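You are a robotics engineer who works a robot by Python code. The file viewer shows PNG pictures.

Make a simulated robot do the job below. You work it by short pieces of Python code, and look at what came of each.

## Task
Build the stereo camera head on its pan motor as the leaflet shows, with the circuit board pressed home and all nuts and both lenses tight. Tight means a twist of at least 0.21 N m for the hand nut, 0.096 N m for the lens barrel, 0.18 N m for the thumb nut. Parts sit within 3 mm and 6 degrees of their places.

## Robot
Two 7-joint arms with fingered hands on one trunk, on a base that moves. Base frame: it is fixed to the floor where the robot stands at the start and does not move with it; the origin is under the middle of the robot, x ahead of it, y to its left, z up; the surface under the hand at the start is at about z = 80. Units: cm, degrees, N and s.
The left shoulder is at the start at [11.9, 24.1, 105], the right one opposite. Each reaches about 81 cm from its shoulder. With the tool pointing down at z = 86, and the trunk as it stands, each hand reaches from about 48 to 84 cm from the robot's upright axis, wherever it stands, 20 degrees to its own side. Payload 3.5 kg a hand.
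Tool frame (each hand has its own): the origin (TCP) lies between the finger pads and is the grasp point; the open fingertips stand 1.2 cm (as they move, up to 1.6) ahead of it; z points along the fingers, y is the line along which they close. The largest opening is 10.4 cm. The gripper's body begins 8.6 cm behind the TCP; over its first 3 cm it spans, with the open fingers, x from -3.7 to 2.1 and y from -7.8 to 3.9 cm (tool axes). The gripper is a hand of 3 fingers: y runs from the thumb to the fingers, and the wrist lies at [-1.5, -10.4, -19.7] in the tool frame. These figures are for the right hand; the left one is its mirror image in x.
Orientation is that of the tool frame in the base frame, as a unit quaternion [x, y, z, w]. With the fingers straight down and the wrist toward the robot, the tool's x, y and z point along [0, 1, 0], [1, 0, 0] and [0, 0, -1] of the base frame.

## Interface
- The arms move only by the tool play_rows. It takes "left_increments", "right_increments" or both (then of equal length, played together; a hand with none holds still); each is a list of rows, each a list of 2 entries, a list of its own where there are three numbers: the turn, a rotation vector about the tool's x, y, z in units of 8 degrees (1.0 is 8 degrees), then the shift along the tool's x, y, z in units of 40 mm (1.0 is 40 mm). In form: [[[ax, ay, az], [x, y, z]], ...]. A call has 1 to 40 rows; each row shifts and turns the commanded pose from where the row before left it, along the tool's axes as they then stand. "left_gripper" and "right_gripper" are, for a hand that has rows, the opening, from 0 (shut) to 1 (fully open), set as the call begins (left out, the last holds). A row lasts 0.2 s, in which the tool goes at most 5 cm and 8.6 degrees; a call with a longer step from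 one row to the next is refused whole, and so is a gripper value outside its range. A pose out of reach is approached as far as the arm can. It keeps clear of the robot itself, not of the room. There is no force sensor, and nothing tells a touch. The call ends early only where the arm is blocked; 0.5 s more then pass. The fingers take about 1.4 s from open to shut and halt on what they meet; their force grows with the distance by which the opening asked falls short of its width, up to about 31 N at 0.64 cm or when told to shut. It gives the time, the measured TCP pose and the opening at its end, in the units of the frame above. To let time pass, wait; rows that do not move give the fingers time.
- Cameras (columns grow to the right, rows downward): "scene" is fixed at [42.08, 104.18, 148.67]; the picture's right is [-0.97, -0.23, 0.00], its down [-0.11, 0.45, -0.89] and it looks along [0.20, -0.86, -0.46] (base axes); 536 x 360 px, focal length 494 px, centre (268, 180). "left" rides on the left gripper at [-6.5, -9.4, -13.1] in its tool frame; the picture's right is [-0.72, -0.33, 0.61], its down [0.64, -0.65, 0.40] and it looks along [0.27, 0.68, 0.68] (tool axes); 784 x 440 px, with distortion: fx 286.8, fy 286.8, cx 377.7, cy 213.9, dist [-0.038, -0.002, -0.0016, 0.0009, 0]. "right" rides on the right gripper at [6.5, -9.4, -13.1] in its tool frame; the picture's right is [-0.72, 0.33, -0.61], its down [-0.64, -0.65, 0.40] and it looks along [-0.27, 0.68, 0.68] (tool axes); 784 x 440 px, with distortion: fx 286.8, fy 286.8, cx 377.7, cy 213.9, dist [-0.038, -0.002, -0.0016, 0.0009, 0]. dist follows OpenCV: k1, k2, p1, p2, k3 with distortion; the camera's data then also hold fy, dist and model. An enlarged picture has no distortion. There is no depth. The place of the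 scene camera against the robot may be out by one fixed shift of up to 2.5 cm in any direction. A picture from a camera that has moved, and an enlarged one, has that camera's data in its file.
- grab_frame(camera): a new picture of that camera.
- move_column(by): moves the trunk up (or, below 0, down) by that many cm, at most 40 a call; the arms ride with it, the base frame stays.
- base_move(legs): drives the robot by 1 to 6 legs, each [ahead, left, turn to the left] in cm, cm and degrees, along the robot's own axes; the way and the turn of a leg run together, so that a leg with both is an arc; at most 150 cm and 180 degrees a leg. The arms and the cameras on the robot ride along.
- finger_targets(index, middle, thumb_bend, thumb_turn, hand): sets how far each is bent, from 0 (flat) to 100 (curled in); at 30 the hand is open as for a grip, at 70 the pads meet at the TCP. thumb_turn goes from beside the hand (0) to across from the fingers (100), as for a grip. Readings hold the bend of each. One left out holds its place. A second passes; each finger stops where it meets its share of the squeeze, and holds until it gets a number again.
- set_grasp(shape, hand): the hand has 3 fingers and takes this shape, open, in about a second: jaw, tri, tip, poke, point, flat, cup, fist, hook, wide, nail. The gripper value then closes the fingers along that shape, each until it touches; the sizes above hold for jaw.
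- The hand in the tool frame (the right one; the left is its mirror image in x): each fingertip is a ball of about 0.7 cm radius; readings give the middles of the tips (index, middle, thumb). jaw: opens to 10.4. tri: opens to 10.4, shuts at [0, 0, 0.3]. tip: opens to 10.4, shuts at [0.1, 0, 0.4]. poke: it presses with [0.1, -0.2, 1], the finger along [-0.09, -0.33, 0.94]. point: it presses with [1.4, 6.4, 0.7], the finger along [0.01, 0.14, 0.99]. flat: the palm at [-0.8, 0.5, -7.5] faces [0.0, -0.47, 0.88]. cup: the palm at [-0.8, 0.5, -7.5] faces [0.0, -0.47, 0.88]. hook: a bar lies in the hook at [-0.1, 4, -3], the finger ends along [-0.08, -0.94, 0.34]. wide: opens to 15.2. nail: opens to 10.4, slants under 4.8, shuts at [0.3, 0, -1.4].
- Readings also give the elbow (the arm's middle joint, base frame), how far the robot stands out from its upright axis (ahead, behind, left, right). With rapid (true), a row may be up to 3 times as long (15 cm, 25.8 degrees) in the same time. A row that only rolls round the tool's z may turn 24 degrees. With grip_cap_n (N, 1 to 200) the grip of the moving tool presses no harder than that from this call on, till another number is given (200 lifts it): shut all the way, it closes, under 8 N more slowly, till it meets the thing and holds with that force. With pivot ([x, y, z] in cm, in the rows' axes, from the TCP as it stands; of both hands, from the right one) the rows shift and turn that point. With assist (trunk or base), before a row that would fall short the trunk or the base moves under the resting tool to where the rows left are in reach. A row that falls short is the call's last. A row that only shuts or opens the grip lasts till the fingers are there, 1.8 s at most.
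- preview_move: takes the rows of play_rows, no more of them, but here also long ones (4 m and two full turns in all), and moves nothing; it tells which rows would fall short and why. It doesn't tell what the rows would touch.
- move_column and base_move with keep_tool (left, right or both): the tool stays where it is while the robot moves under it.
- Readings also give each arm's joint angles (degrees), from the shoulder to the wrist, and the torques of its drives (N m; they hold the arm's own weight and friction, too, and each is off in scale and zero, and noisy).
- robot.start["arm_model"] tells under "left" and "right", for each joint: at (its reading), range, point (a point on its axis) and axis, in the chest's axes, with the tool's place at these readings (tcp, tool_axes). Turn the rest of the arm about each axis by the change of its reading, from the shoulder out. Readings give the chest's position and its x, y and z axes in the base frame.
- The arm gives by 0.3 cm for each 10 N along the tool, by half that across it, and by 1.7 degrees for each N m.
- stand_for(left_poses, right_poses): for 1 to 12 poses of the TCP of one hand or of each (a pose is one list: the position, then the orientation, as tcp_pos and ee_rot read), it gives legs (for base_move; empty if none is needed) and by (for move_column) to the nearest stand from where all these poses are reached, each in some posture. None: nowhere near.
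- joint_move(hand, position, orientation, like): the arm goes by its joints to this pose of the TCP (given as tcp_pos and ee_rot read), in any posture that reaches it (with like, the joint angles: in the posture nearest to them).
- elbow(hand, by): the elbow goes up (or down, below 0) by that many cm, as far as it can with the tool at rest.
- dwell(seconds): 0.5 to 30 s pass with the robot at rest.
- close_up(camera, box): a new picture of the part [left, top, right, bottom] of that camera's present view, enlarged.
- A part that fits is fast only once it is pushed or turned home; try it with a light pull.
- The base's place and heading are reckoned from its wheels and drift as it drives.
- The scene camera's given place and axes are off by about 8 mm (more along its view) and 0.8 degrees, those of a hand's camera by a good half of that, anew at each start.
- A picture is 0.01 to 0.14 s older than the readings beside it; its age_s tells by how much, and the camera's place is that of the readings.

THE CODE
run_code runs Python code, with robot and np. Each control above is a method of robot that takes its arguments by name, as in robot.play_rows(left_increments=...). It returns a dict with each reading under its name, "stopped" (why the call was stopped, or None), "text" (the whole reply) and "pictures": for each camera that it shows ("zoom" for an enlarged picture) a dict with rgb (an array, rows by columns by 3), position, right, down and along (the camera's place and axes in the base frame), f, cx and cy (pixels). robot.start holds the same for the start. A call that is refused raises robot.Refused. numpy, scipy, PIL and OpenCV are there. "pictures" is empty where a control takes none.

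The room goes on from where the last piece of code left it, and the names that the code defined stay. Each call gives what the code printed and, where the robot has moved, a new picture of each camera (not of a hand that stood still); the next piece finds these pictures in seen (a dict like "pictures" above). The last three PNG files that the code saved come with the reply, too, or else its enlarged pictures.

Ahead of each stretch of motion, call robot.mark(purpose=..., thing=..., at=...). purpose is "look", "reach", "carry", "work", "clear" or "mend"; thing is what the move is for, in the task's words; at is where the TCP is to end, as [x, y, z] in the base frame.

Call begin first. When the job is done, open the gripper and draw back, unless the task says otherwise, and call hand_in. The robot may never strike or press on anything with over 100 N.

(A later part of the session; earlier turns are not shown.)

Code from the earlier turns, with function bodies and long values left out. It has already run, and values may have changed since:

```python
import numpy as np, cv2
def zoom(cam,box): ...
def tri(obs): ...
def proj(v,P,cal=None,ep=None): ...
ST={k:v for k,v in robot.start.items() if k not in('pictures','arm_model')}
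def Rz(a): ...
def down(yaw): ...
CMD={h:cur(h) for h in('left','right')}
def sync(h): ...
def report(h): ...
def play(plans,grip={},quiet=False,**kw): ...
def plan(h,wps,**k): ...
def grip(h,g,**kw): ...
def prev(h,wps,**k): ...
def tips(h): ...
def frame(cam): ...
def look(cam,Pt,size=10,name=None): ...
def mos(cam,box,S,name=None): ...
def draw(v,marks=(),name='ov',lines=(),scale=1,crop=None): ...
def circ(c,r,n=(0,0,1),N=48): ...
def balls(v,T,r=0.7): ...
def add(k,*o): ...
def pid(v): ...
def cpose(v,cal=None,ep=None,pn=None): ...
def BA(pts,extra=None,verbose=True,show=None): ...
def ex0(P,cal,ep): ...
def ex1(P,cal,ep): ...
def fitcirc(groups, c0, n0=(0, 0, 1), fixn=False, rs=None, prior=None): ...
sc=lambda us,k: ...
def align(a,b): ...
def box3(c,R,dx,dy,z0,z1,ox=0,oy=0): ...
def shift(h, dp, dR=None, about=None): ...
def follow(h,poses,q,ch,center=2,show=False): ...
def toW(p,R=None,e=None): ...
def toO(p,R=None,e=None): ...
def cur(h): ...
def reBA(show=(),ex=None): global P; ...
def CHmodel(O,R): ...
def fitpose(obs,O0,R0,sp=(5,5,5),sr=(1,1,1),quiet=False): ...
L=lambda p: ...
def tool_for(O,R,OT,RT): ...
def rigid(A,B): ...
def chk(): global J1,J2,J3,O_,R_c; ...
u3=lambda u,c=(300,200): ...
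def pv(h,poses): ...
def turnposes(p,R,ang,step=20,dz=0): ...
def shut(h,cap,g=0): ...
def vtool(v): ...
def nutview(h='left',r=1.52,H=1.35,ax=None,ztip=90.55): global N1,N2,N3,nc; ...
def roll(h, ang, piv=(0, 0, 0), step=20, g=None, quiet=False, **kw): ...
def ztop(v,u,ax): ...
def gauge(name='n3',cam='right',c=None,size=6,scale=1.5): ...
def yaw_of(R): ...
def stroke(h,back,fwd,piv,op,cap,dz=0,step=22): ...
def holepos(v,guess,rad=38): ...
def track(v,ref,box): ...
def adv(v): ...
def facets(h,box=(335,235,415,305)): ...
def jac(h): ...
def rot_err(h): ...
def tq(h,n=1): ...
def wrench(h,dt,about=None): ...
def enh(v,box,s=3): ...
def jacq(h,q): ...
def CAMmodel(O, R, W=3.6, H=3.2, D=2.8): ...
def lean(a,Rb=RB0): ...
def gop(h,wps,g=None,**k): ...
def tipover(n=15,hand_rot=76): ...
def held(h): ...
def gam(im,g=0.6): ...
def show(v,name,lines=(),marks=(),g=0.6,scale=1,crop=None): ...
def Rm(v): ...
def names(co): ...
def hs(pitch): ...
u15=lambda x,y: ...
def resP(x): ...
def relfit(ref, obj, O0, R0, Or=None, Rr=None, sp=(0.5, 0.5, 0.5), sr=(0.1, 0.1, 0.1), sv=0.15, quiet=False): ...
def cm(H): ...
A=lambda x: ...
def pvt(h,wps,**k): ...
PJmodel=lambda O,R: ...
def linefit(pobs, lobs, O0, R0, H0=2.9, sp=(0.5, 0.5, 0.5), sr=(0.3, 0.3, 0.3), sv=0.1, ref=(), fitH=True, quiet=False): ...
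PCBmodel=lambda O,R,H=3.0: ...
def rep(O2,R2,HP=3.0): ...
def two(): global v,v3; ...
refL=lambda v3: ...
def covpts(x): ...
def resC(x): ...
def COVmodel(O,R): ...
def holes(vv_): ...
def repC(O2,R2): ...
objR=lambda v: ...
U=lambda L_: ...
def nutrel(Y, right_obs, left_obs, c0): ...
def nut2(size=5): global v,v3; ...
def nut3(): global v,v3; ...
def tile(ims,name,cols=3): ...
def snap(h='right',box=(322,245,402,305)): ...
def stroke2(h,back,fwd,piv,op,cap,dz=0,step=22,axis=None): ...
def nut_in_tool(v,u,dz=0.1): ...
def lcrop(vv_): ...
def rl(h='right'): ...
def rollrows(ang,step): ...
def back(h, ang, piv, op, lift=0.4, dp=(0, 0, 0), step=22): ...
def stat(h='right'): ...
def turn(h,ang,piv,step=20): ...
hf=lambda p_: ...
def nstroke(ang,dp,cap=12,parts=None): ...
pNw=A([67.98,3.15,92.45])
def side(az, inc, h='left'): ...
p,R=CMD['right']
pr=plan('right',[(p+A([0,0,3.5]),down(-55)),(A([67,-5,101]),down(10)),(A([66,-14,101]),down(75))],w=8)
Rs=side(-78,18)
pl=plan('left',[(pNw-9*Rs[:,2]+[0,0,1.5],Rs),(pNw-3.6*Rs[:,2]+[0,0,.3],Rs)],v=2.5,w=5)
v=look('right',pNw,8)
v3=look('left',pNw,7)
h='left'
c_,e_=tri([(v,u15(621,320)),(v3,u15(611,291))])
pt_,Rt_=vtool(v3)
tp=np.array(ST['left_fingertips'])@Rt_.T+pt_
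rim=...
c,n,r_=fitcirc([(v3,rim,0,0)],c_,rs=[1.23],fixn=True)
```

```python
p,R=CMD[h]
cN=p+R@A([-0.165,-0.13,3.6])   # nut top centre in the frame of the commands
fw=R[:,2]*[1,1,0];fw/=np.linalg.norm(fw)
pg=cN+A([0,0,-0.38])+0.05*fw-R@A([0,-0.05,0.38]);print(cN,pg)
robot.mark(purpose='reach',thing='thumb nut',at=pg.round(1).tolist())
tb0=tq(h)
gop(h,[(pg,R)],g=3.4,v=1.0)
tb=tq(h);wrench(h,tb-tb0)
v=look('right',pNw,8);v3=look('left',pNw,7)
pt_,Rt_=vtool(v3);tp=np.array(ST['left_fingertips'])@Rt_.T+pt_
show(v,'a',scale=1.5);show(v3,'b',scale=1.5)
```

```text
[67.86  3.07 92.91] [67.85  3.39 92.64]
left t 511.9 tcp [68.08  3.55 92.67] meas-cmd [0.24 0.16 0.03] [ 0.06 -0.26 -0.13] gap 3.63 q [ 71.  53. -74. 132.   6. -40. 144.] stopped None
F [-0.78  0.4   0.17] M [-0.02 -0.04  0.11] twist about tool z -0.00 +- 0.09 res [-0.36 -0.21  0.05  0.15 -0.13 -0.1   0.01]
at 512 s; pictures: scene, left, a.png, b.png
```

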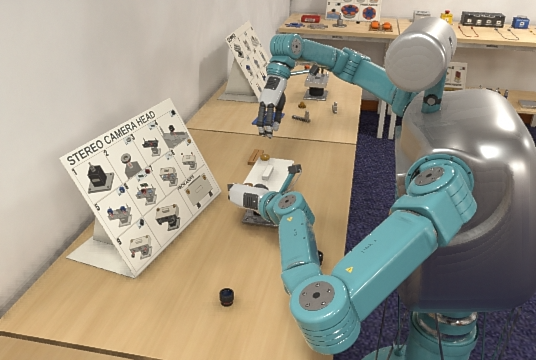

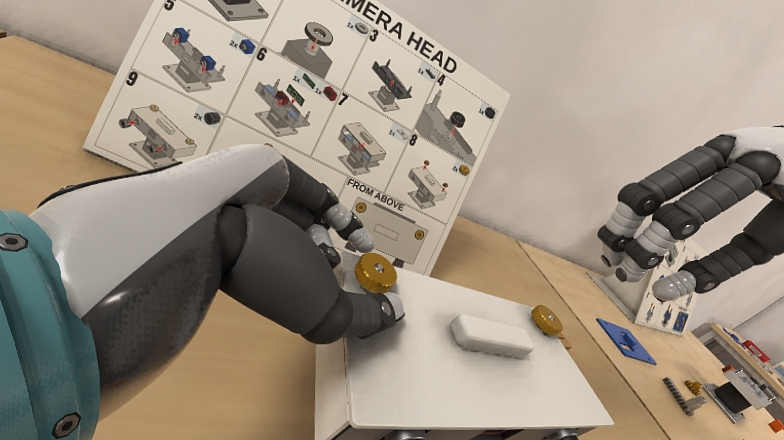

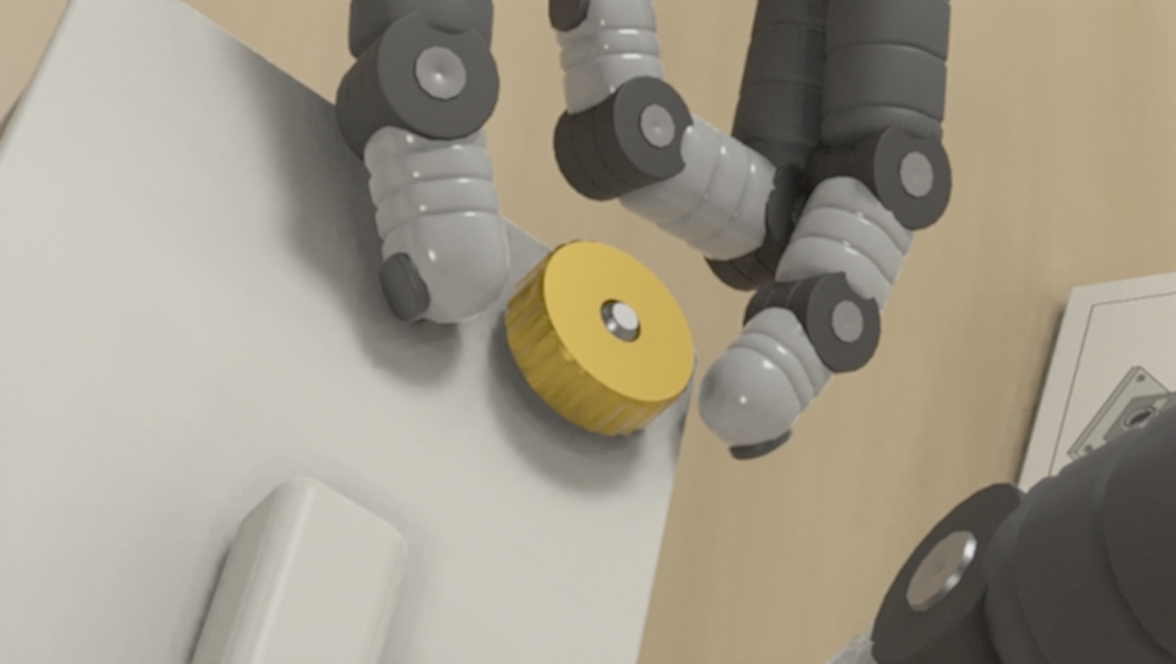

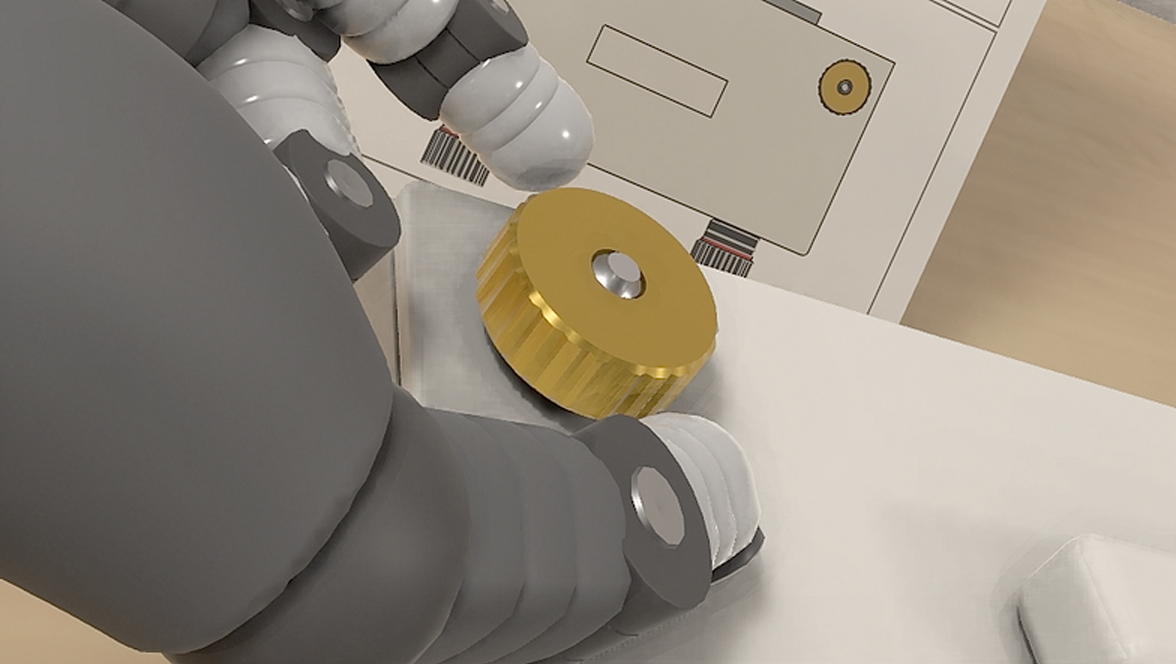

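```python
c_,e_=tri([(v,u15(621,320)),(v3,u15(619,274))]);print(c_,e_)
i_,e_=tri([(v,u15(749,397)),(v3,u15(539,136))]);print('index',i_-c_,e_)
j_,e_=tri([(v,u15(452,265)),(v3,u15(690,484))]);print('thumb',j_-c_,e_)
print('readings',tp-c_)
print('along',(i_-c_)@fw,(j_-c_)@fw)
```

```text
[68.16  3.09 93.06] [0.05790915649363991, 0.057909156493614375]
index [ 2.35  0.46 -0.33] [0.03532472593363154, 0.03532472593362674]
thumb [-2.36 -0.54 -0.29] [0.08802651320953879, 0.08802651320954341]
readings [[ 2.37  0.49 -0.33]
 [-1.43  4.94  0.41]
 [-2.41 -0.44 -0.24]]
along 0.03399218697515157 0.03425023165172537
at 512 s; pictures: none, as the robot has not moved
```

```python
robot.mark(purpose='work',thing='thumb nut',at=pg.round(1).tolist())
def wz(h,dt,about):
    Jm,RR=jac(h);sig=np.array([.35,.35,.3,.25,.12,.12,.04])
    d=(toO(about)-np.array(ST[h+'_tcp_pos']))/100;Jm=Jm.copy();Jm[:,:3]+=np.cross(Jm[:,3:],d)
    A_=Jm/sig[:,None];Pr=np.diag([1/10,1/10,1/10,1/.1,1/.1,1/1.0])
    C=np.linalg.inv(A_.T@A_+Pr.T@Pr);w=C@A_.T@(dt/sig)
    print('F',w[:3],'M',w[3:],'clockwise twist %.2f +- %.2f'%(-w[5],np.sqrt(C[5,5])),'dt',dt)
    return w
def twz(h,ang,c):
    p,R=CMD[h];n=max(2,int(np.ceil(abs(ang)/3)))
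    ps=[(c+Rz(-ang*(k+1)/n)@(p-c),Rz(-ang*(k+1)/n)@R) for k in range(n)]
    return play({h:ps},quiet=True)
def nsn(): 
    a=zoom('right',zb);return gam(a['rgb'],.8)[:,170:610]
u0=proj(frame('right'),c_)[0];zb=[u0[0]-53,u0[1]-28,u0[0]+53,u0[1]+32]
ss=[nsn()]
grip(h,0,grip_cap_n=26,quiet=True)
if ST[h+'_finger_gap']>2.5: grip(h,0,grip_cap_n=26,quiet=True)
stat(h);tg=tq(h);wz(h,tg-tb,c_);ss.append(nsn())
twz(h,6,cN);stat(h);t1=tq(h);wz(h,t1-tb,c_);ss.append(nsn())
tile(ss,'s',3)
```

```text
t 513.7 gap 1.95 [[0.01, 1.54, 0.27], [0.92, -0.4, -5.3], [-0.03, -1.68, 0.2]] lag 0.18 [ 0.02  0.27 -0.12] tq [ 2.46 -0.68  0.47 -0.11]
F [ 1.1  -0.47  0.13] M [-0.02  0.02 -0.29] clockwise twist 0.29 +- 0.26 dt [ 0.43 -0.19 -0.09 -0.07 -0.01  0.21 -0.01]
t 514.6 gap 1.92 [[0.01, 1.54, 0.27], [0.8, -0.32, -5.96], [-0.12, -1.65, 0.2]] lag 0.29 [ 0.06  0.26 -0.13] tq [ 2.71 -0.32  0.32 -0.2 ]
F [-0.96  2.38 -0.11] M [ 0.04  0.07 -0.38] clockwise twist 0.38 +- 0.26 dt [ 0.85  0.6  -0.66  0.18  0.35  0.06 -0.1 ]
at 515 s; pictures: scene, left, s.png
```

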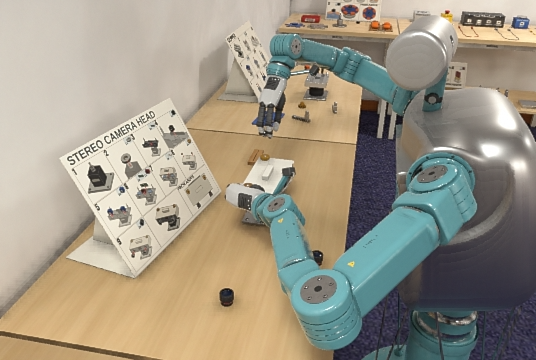

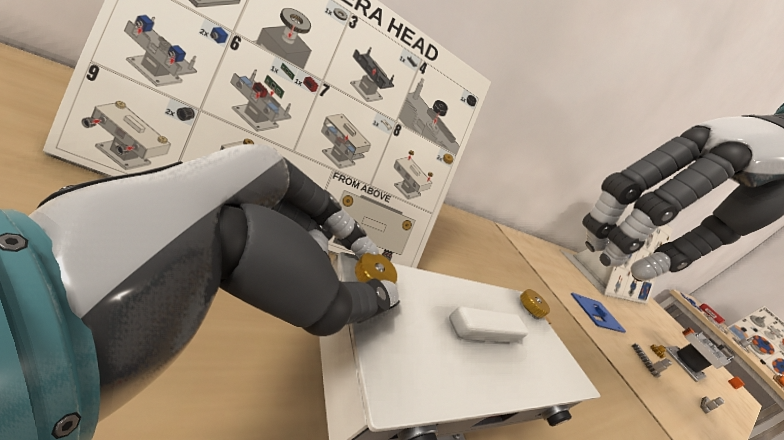

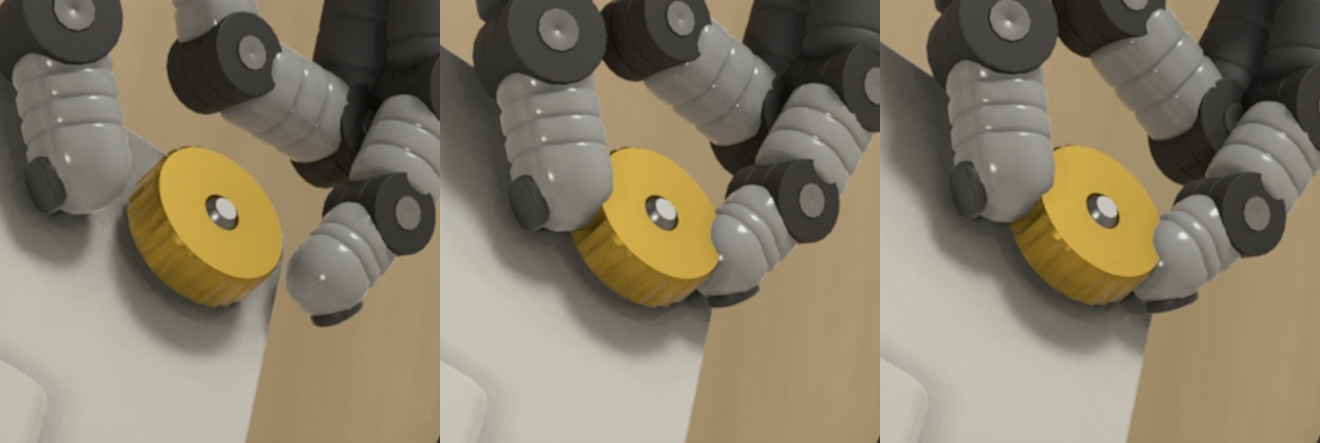

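```python
twz(h,8,cN);stat(h);t2=tq(h);wz(h,t2-tb,c_);ss.append(nsn())
cr=[cv2.resize(np.ascontiguousarray(gam(s_[130:330,110:310],.8)),None,fx=3,fy=3,interpolation=cv2.INTER_CUBIC) for s_ in ss]
tile(cr,'s',2)
```

```text
t 515.6 gap 1.92 [[0.01, 1.54, 0.27], [0.8, -0.32, -5.96], [-0.12, -1.65, 0.2]] lag 0.03 [ 0.09  0.2  -0.19] tq [ 2.67 -0.15  0.84 -0.17]
F [ 0.88  0.86 -0.18] M [-0.06  0.17 -0.97] clockwise twist 0.97 +- 0.28 dt [ 0.54 -0.36 -0.57  0.14  0.52  0.58 -0.07]
at 516 s; pictures: scene, left, s.png
```

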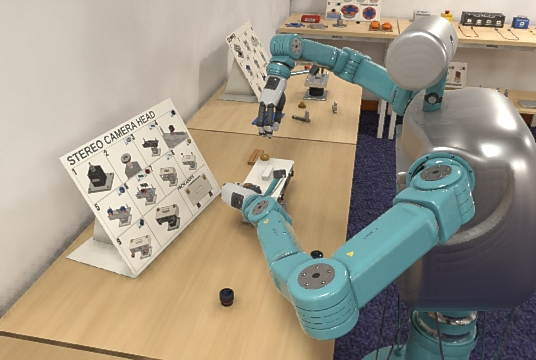

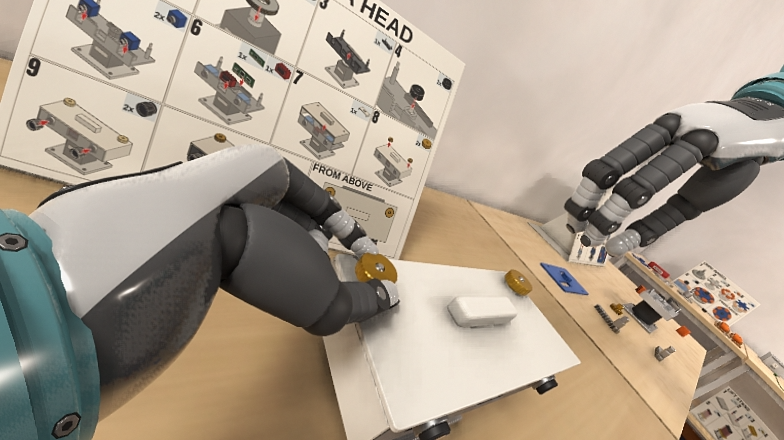

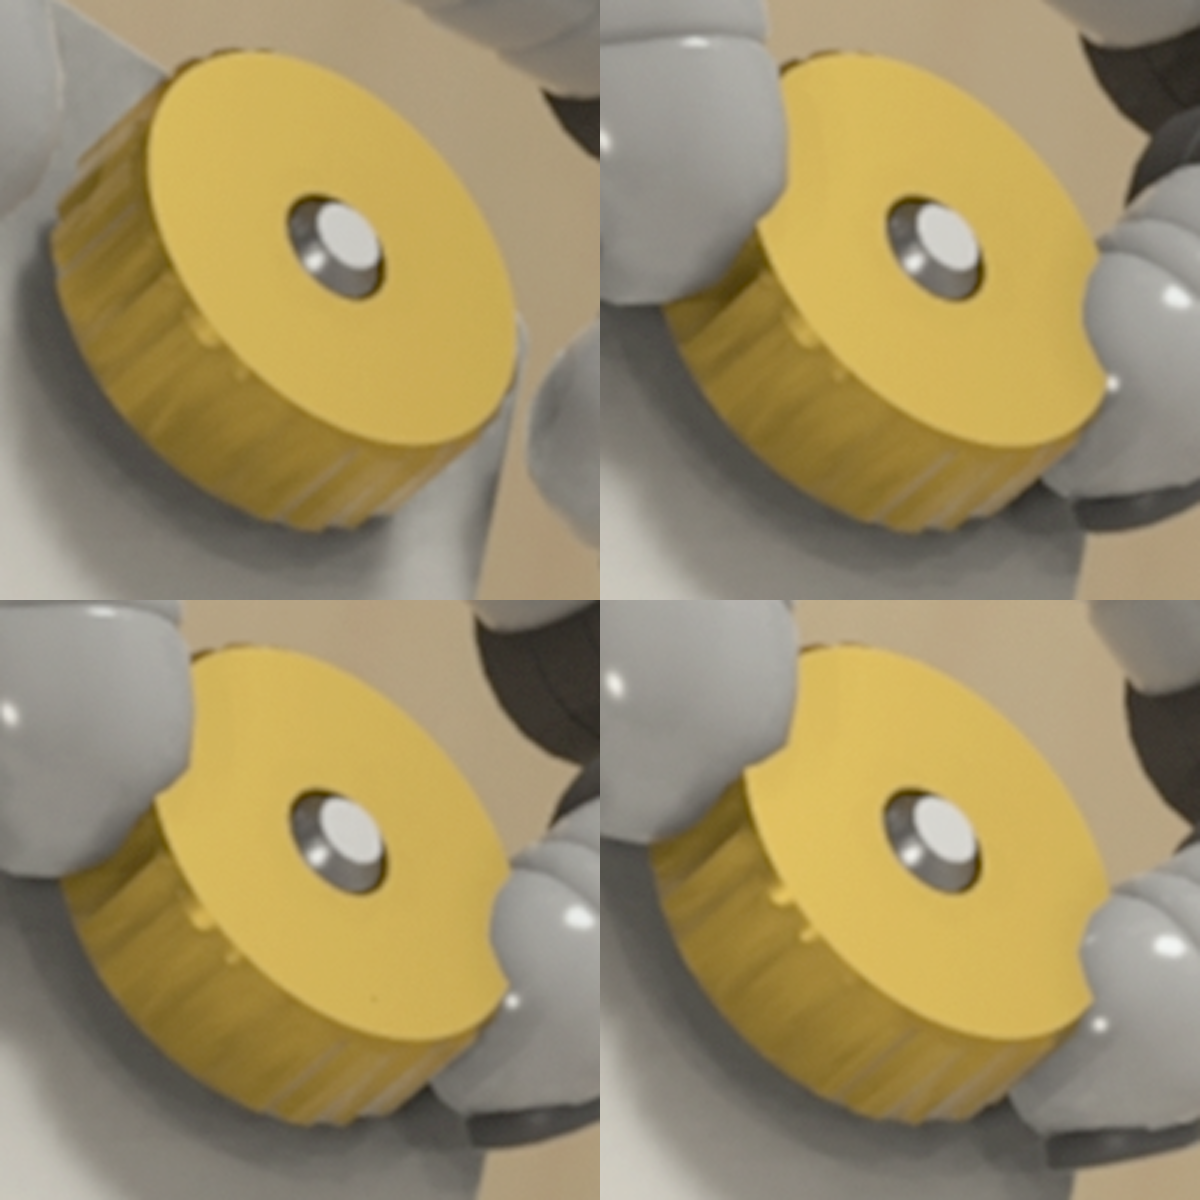

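```python
p,R=CMD[h]
print(pvt(h,[(cN+Rz(-30)@(p-cN),Rz(-30)@R)]))
ss=ss[-1:]
for a in (6,6):
    twz(h,a,cN);stat(h);t2=tq(h);wz(h,t2-tb,c_);ss.append(nsn())
cr=[cv2.resize(np.ascontiguousarray(gam(s_[130:330,110:310],.8)),None,fx=3,fy=3,interpolation=cv2.INTER_CUBIC) for s_ in ss]
tile(cr,'s',3)
```

```text
(6, 'every row is in reach')
t 516.3 gap 1.92 [[0.01, 1.54, 0.27], [0.8, -0.32, -5.96], [-0.12, -1.65, 0.2]] lag 0.21 [ 0.13  0.15 -0.24] tq [ 2.38 -0.1   0.97 -0.2 ]
F [ 4.36 -2.94 -0.06] M [-0.08  0.17 -1.32] clockwise twist 1.32 +- 0.30 dt [ 0.87 -1.82 -0.02 -0.15  0.57  0.71 -0.1 ]
t 517.0 gap 1.92 [[0.01, 1.54, 0.27], [0.8, -0.32, -5.96], [-0.12, -1.65, 0.2]] lag 0.08 [ 0.13  0.12 -0.26] tq [ 2.35 -0.15  1.06 -0.11]
F [ 4.12 -3.13  0.71] M [-0.09  0.18 -1.2 ] clockwise twist 1.20 +- 0.29 dt [ 1.87 -2.11 -0.42 -0.18  0.52  0.8  -0.01]
at 517 s; pictures: scene, left, s.png
```

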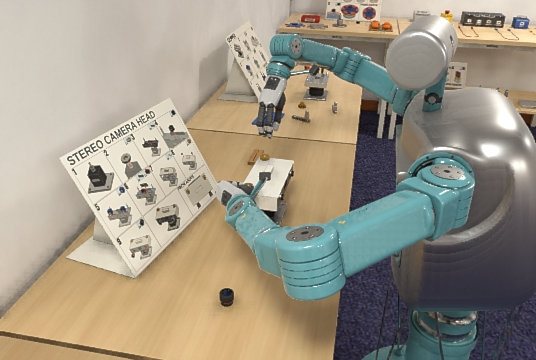

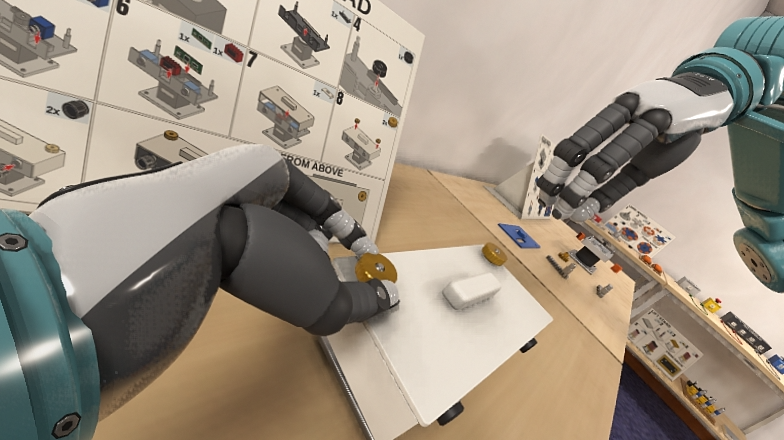

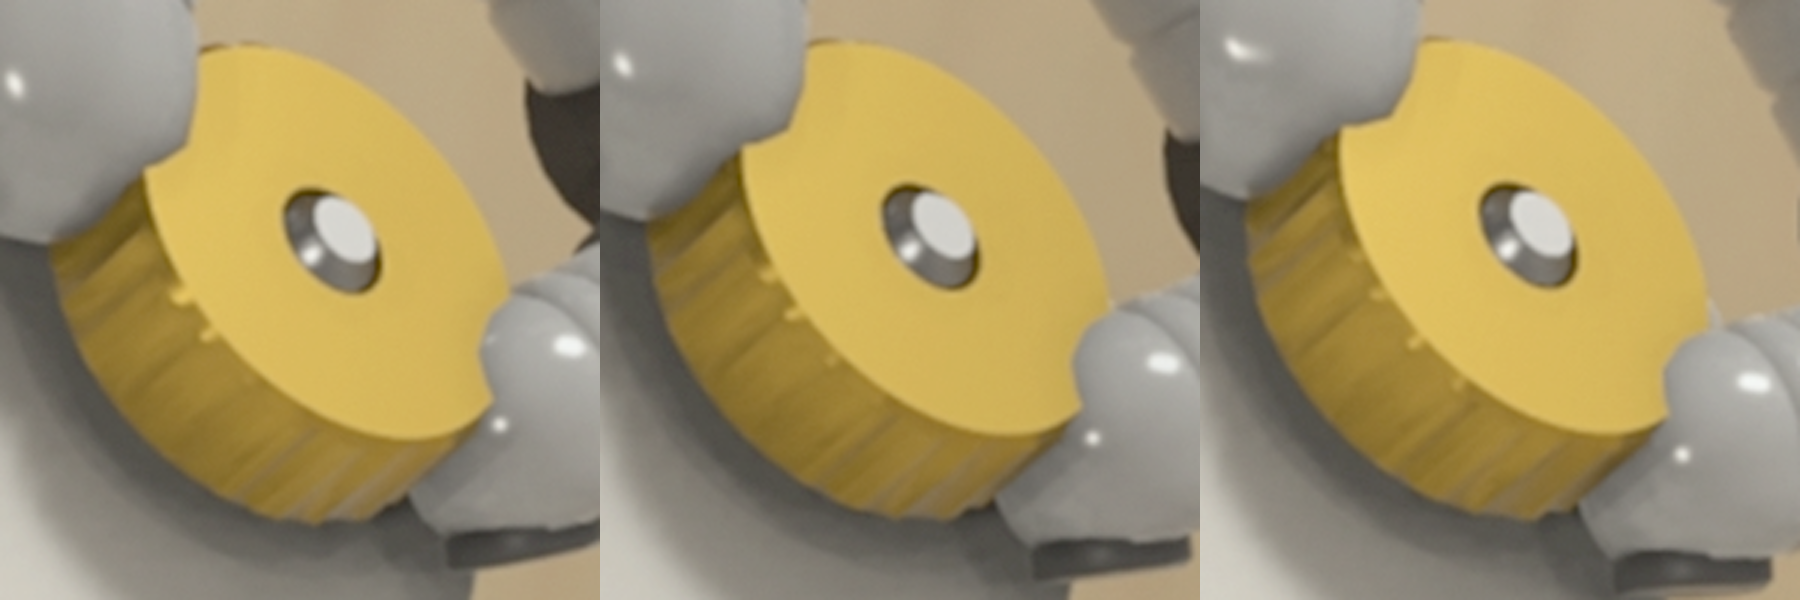

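```python
p,R=CMD[h]
for a in (16,24,32): print(a,pvt(h,[(cN+Rz(-a)@(p-cN),Rz(-a)@R)]))
ss=ss[-1:]
for a in (7,7):
    twz(h,a,cN);stat(h);t2=tq(h);wz(h,t2-tb,c_);ss.append(nsn())
cr=[cv2.resize(np.ascontiguousarray(gam(s_[130:330,110:310],.8)),None,fx=3,fy=3,interpolation=cv2.INTER_CUBIC) for s_ in ss]
tile(cr,'s',3)
```

```text
16 (4, 'every row is in reach')
24 (5, 'every row is in reach')
32 (6, 'every row is in reach')
t 517.8 gap 1.96 [[0.01, 1.54, 0.27], [0.8, -0.32, -5.96], [-0.12, -1.65, 0.2]] lag 0.13 [-0.04  0.14 -0.25] tq [ 1.68 -0.22  1.01 -0.07]
F [ 8.11 -6.39  0.7 ] M [-0.08  0.28 -1.84] clockwise twist 1.84 +- 0.29 dt [ 2.88 -3.75 -0.21 -0.85  0.45  0.75  0.03]
t 518.7 gap 1.96 [[0.01, 1.54, 0.27], [0.8, -0.32, -5.96], [-0.12, -1.65, 0.2]] lag 0.12 [-0.04  0.12 -0.26] tq [ 0.8  -0.13  1.   -0.1 ]
F [ 9.92 -4.64  1.46] M [-0.05  0.34 -2.36] clockwise twist 2.36 +- 0.28 dt [ 3.37 -3.61 -0.17 -1.73  0.54  0.74  0.  ]
at 519 s; pictures: scene, left, s.png
```

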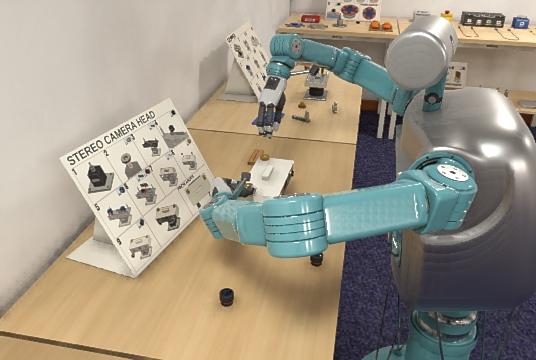

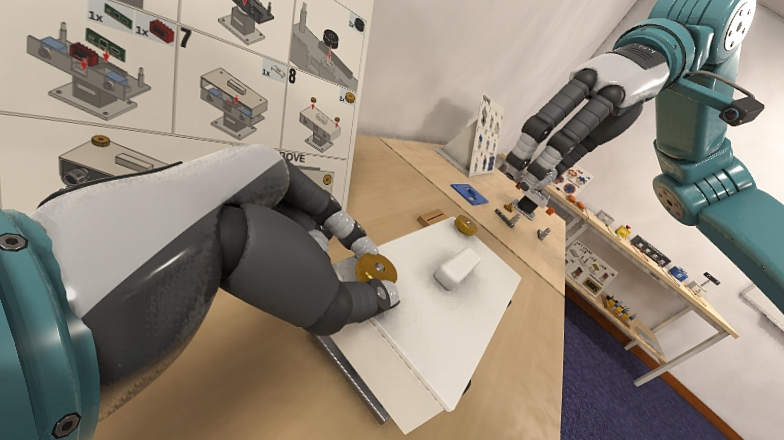

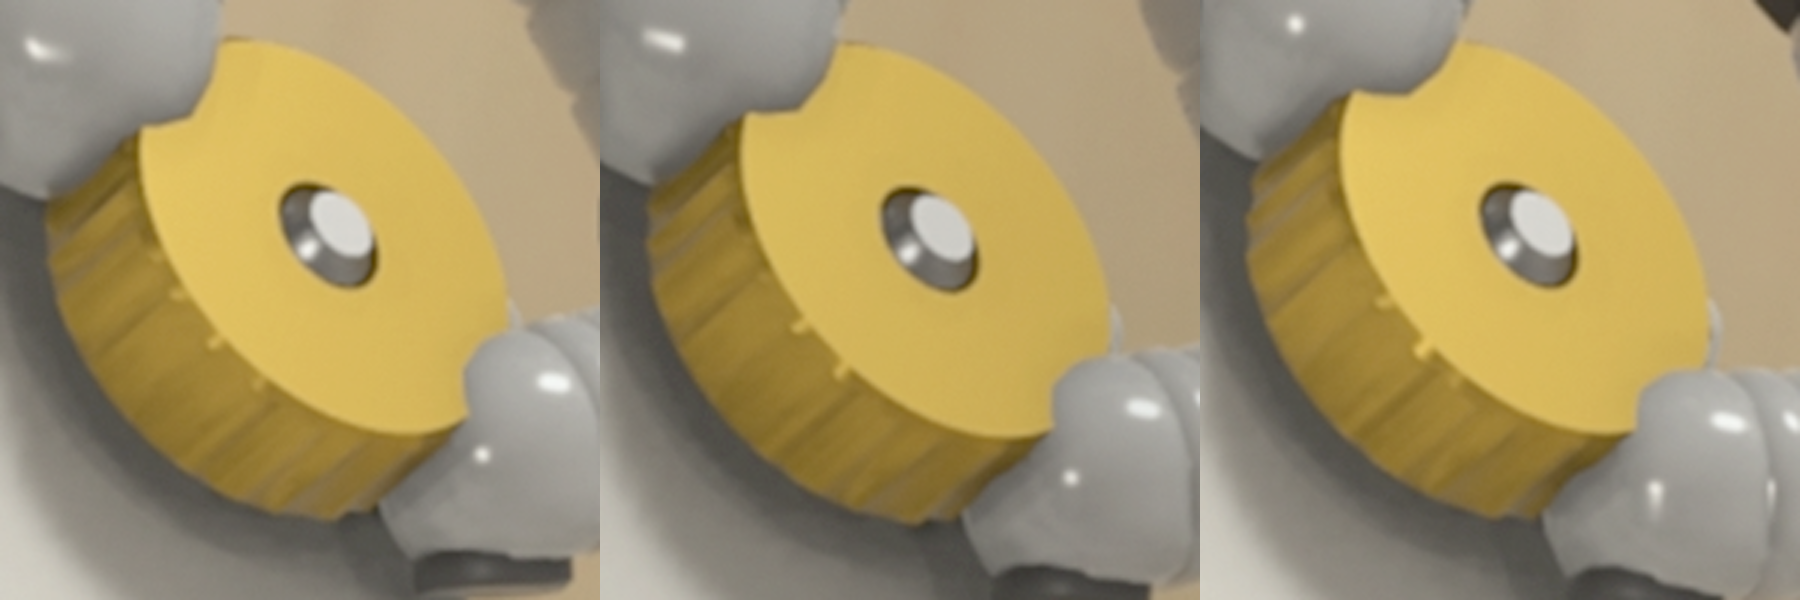

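```python
p,R=CMD[h]
for a in (14,21,28,35): print(a,pvt(h,[(cN+Rz(-a)@(p-cN),Rz(-a)@R)]))
print(ST['left_joint angles'],ST['left_elbow'])
ss=ss[-1:]
for a in (7,7):
    twz(h,a,cN);stat(h);t2=tq(h);ss.append(nsn())
cr=[cv2.resize(np.ascontiguousarray(gam(s_[130:330,110:310],.8)),None,fx=3,fy=3,interpolation=cv2.INTER_CUBIC) for s_ in ss]
tile(cr,'s',3)
```

```text
14 (2, 'every row is in reach')
21 (4, 'every row is in reach')
28 (6, 'every row is in reach')
35 (7, 'every row is in reach')
[115.0, 44.0, -123.4, 98.7, 24.3, 28.7, 138.4] [50.03, 43.41, 109.68]
t 519.6 gap 1.96 [[0.01, 1.54, 0.27], [0.78, -0.22, -5.86], [-0.12, -1.65, 0.2]] lag 0.07 [-0.02 -0.05 -0.25] tq [ 0.16 -0.02  1.17 -0.14]
t 520.7 gap 1.95 [[0.01, 1.54, 0.27], [0.78, -0.22, -5.86], [-0.12, -1.65, 0.2]] lag -0.04 [-0.03 -0.08 -0.25] tq [ 0.12  0.12  1.15 -0.17]
at 521 s; pictures: scene, left, s.png
```

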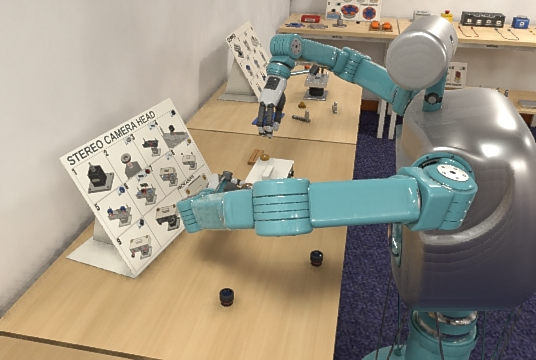

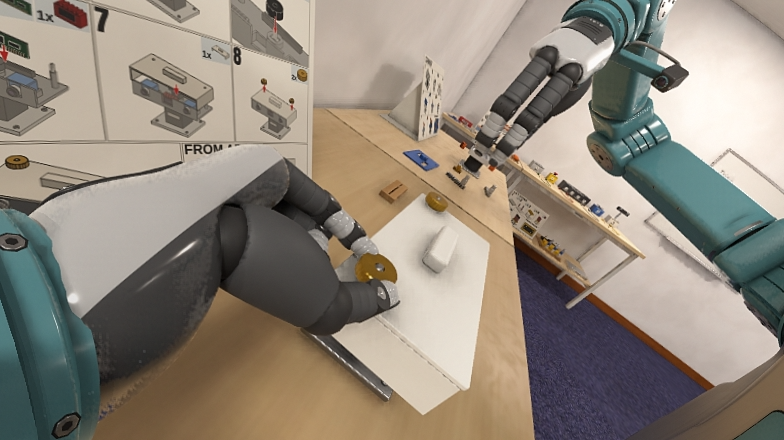

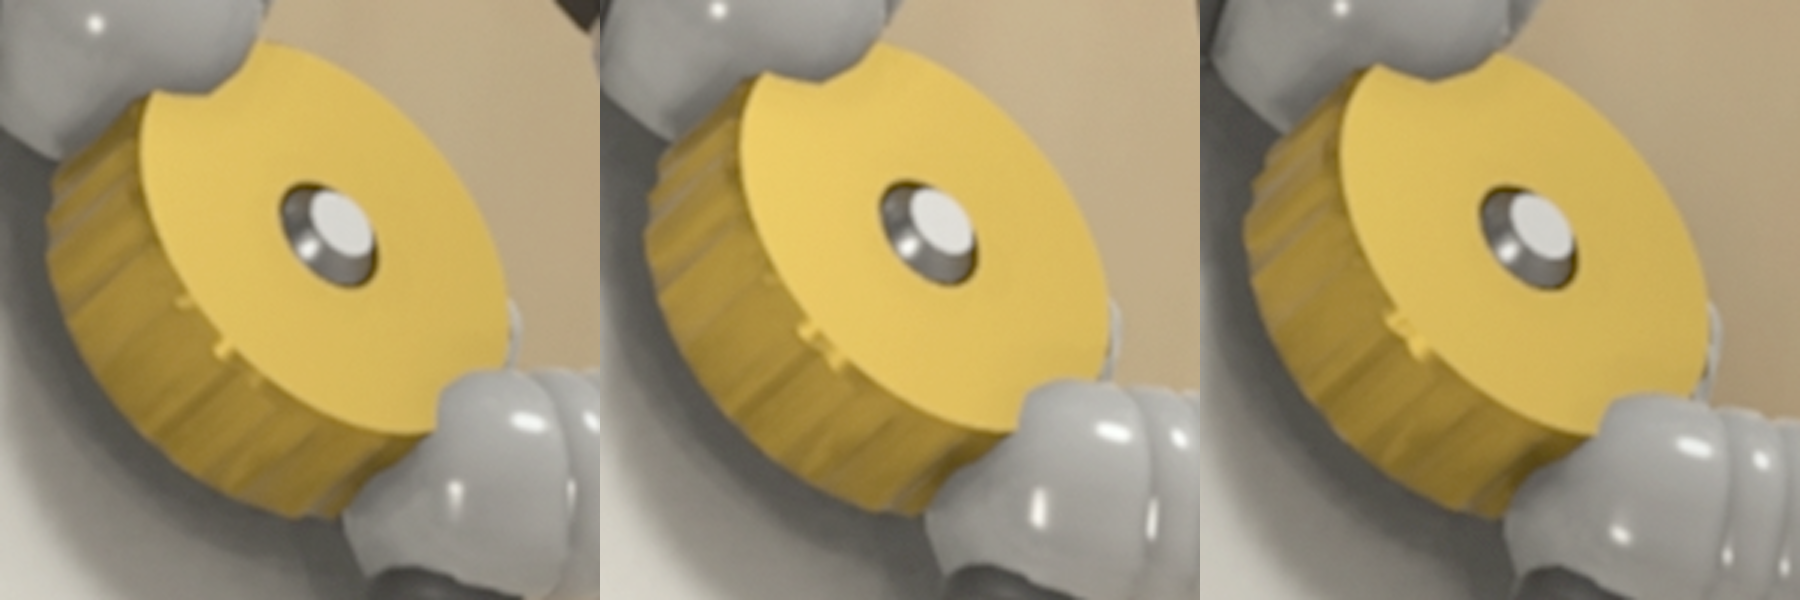

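```python
def lsn(): return gam(zoom('left',[378-53,268-30,378+53,268+30])['rgb'],.8)[:,170:610]
ss=ss[-1:];sl=[lsn()]
for a in (6,6):
    twz(h,a,cN);stat(h);t2=tq(h);ss.append(nsn());sl.append(lsn())
cr=[cv2.resize(np.ascontiguousarray(gam(s_[130:330,110:310],.8)),None,fx=3,fy=3,interpolation=cv2.INTER_CUBIC) for s_ in ss]
tile(cr+[cv2.resize(np.ascontiguousarray(s_[:440,:440]),(600,600)) for s_ in sl],'s',3)
```

```text
t 521.5 gap 1.9 [[0.01, 1.54, 0.27], [0.78, -0.22, -5.86], [0.0, -1.72, 0.21]] lag 0.02 [-0.02  0.05 -0.32] tq [-0.32  0.15  1.38 -0.12]
t 522.3 gap 1.89 [[0.01, 1.54, 0.27], [0.78, -0.22, -5.86], [0.0, -1.72, 0.21]] lag 0.05 [-0.02  0.05 -0.32] tq [ 0.31  0.23  1.08 -0.16]
at 522 s; pictures: scene, left, s.png
```

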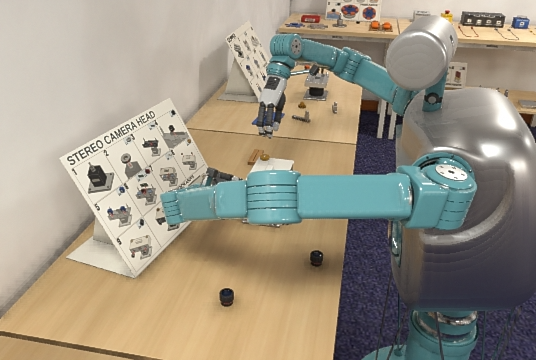

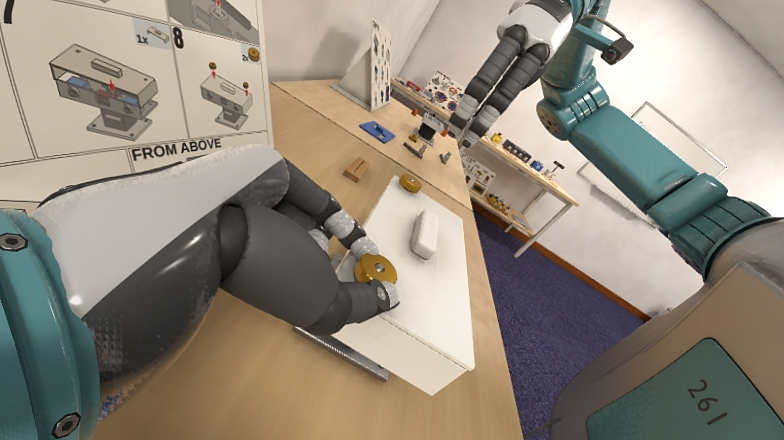

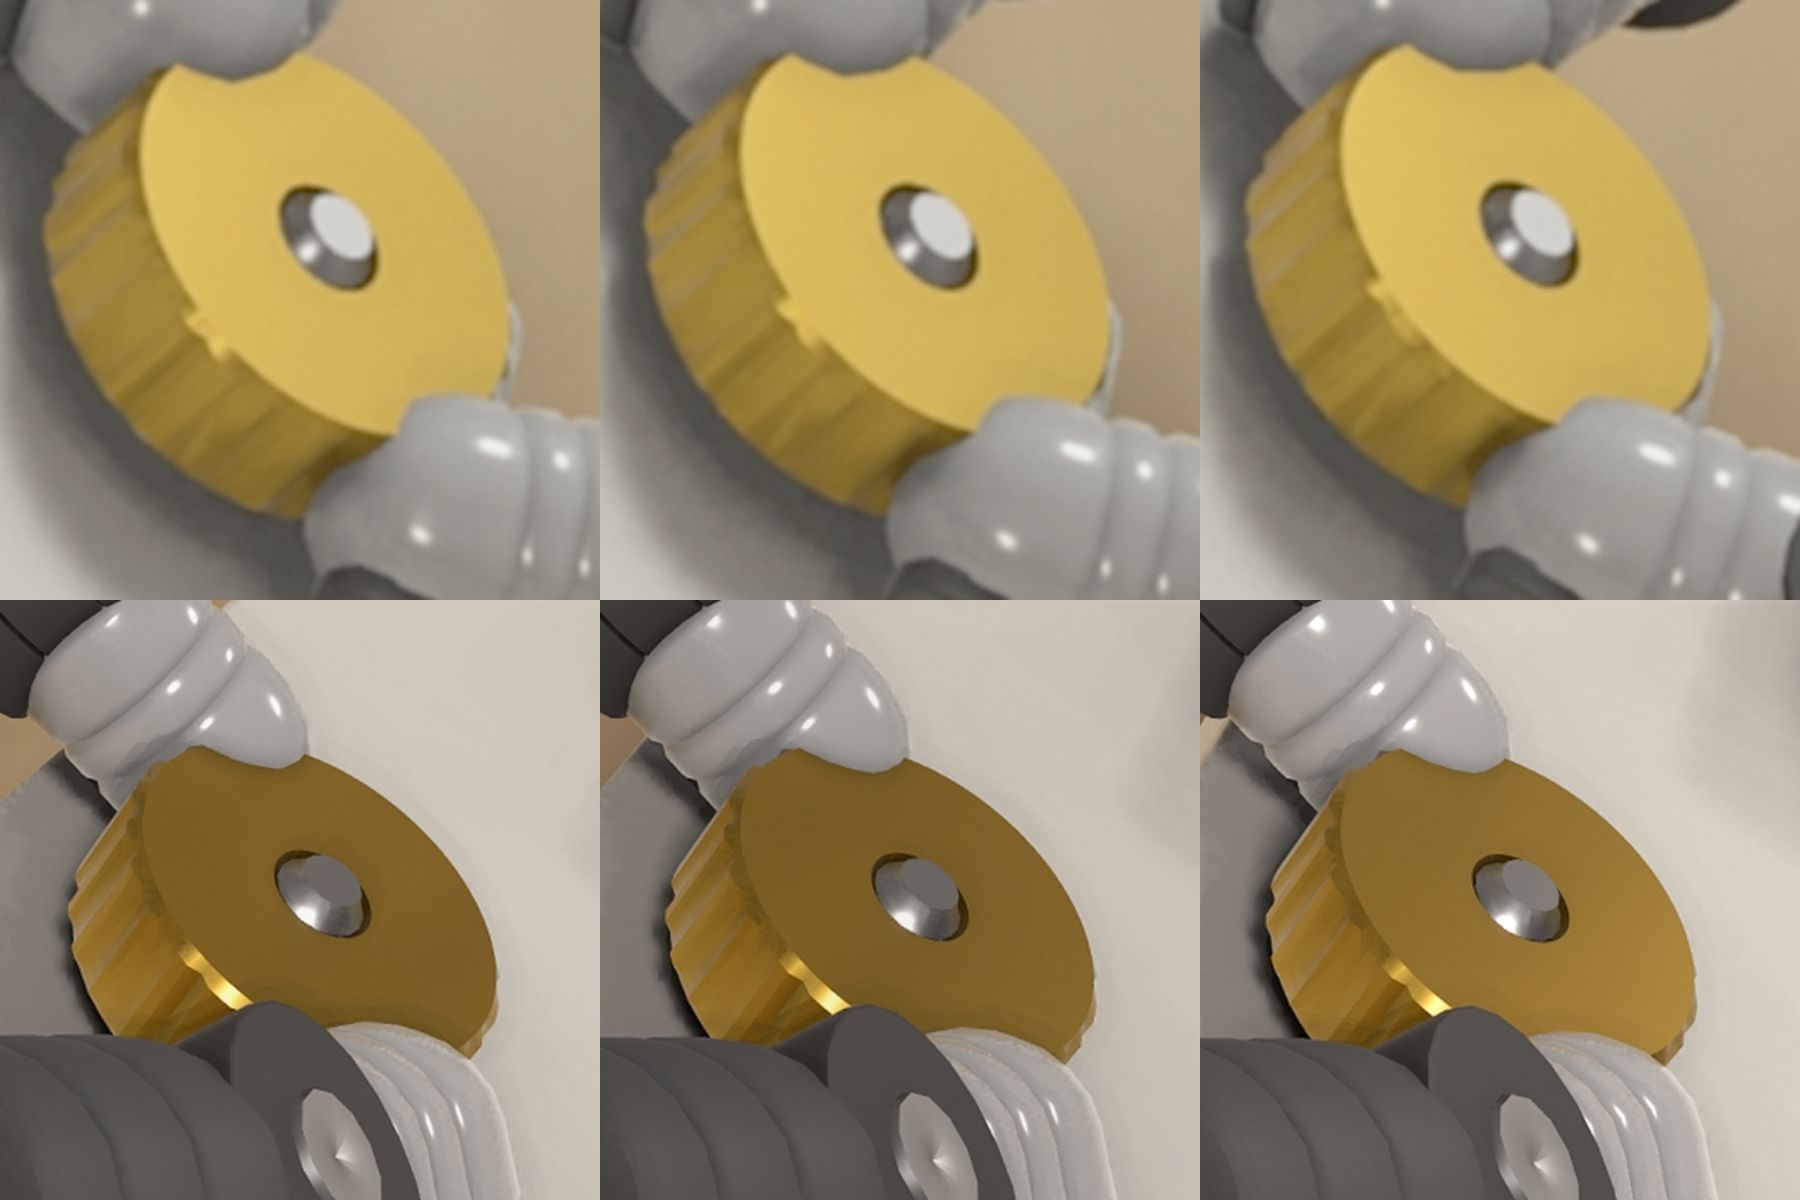

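```python
p,R=CMD[h]
ok=[a for a in (6,12,18,24) if 'every' in pvt(h,[(cN+Rz(-a)@(p-cN),Rz(-a)@R)])[1]];print(ok,ST['left_joint angles'])
ss=ss[-1:];sl=sl[-1:]
for a in ok[:2]:
    twz(h,6,cN);stat(h);t2=tq(h);ss.append(nsn());sl.append(lsn())
cr=[cv2.resize(np.ascontiguousarray(gam(s_[130:330,110:310],.8)),None,fx=3,fy=3,interpolation=cv2.INTER_CUBIC) for s_ in ss]
tile(cr+[cv2.resize(np.ascontiguousarray(s_[:440,:440]),(600,600)) for s_ in sl],'s',len(ss))
```

```text
[6, 12, 18, 24] [111.9, 25.9, -126.1, 66.6, 15.7, 67.3, 145.3]
t 523.1 gap 1.89 [[0.01, 1.54, 0.27], [0.78, -0.22, -5.86], [0.0, -1.72, 0.21]] lag -0.28 [ 0.02  0.   -0.18] tq [-0.92 -0.02  1.39 -0.23]
t 523.7 gap 1.89 [[0.01, 1.54, 0.27], [0.78, -0.22, -5.86], [0.01, -1.76, 0.29]] lag -0.12 [ 0.04  0.01 -0.21] tq [-1.39  0.1   1.13 -0.17]
at 524 s; pictures: scene, left, s.png
```

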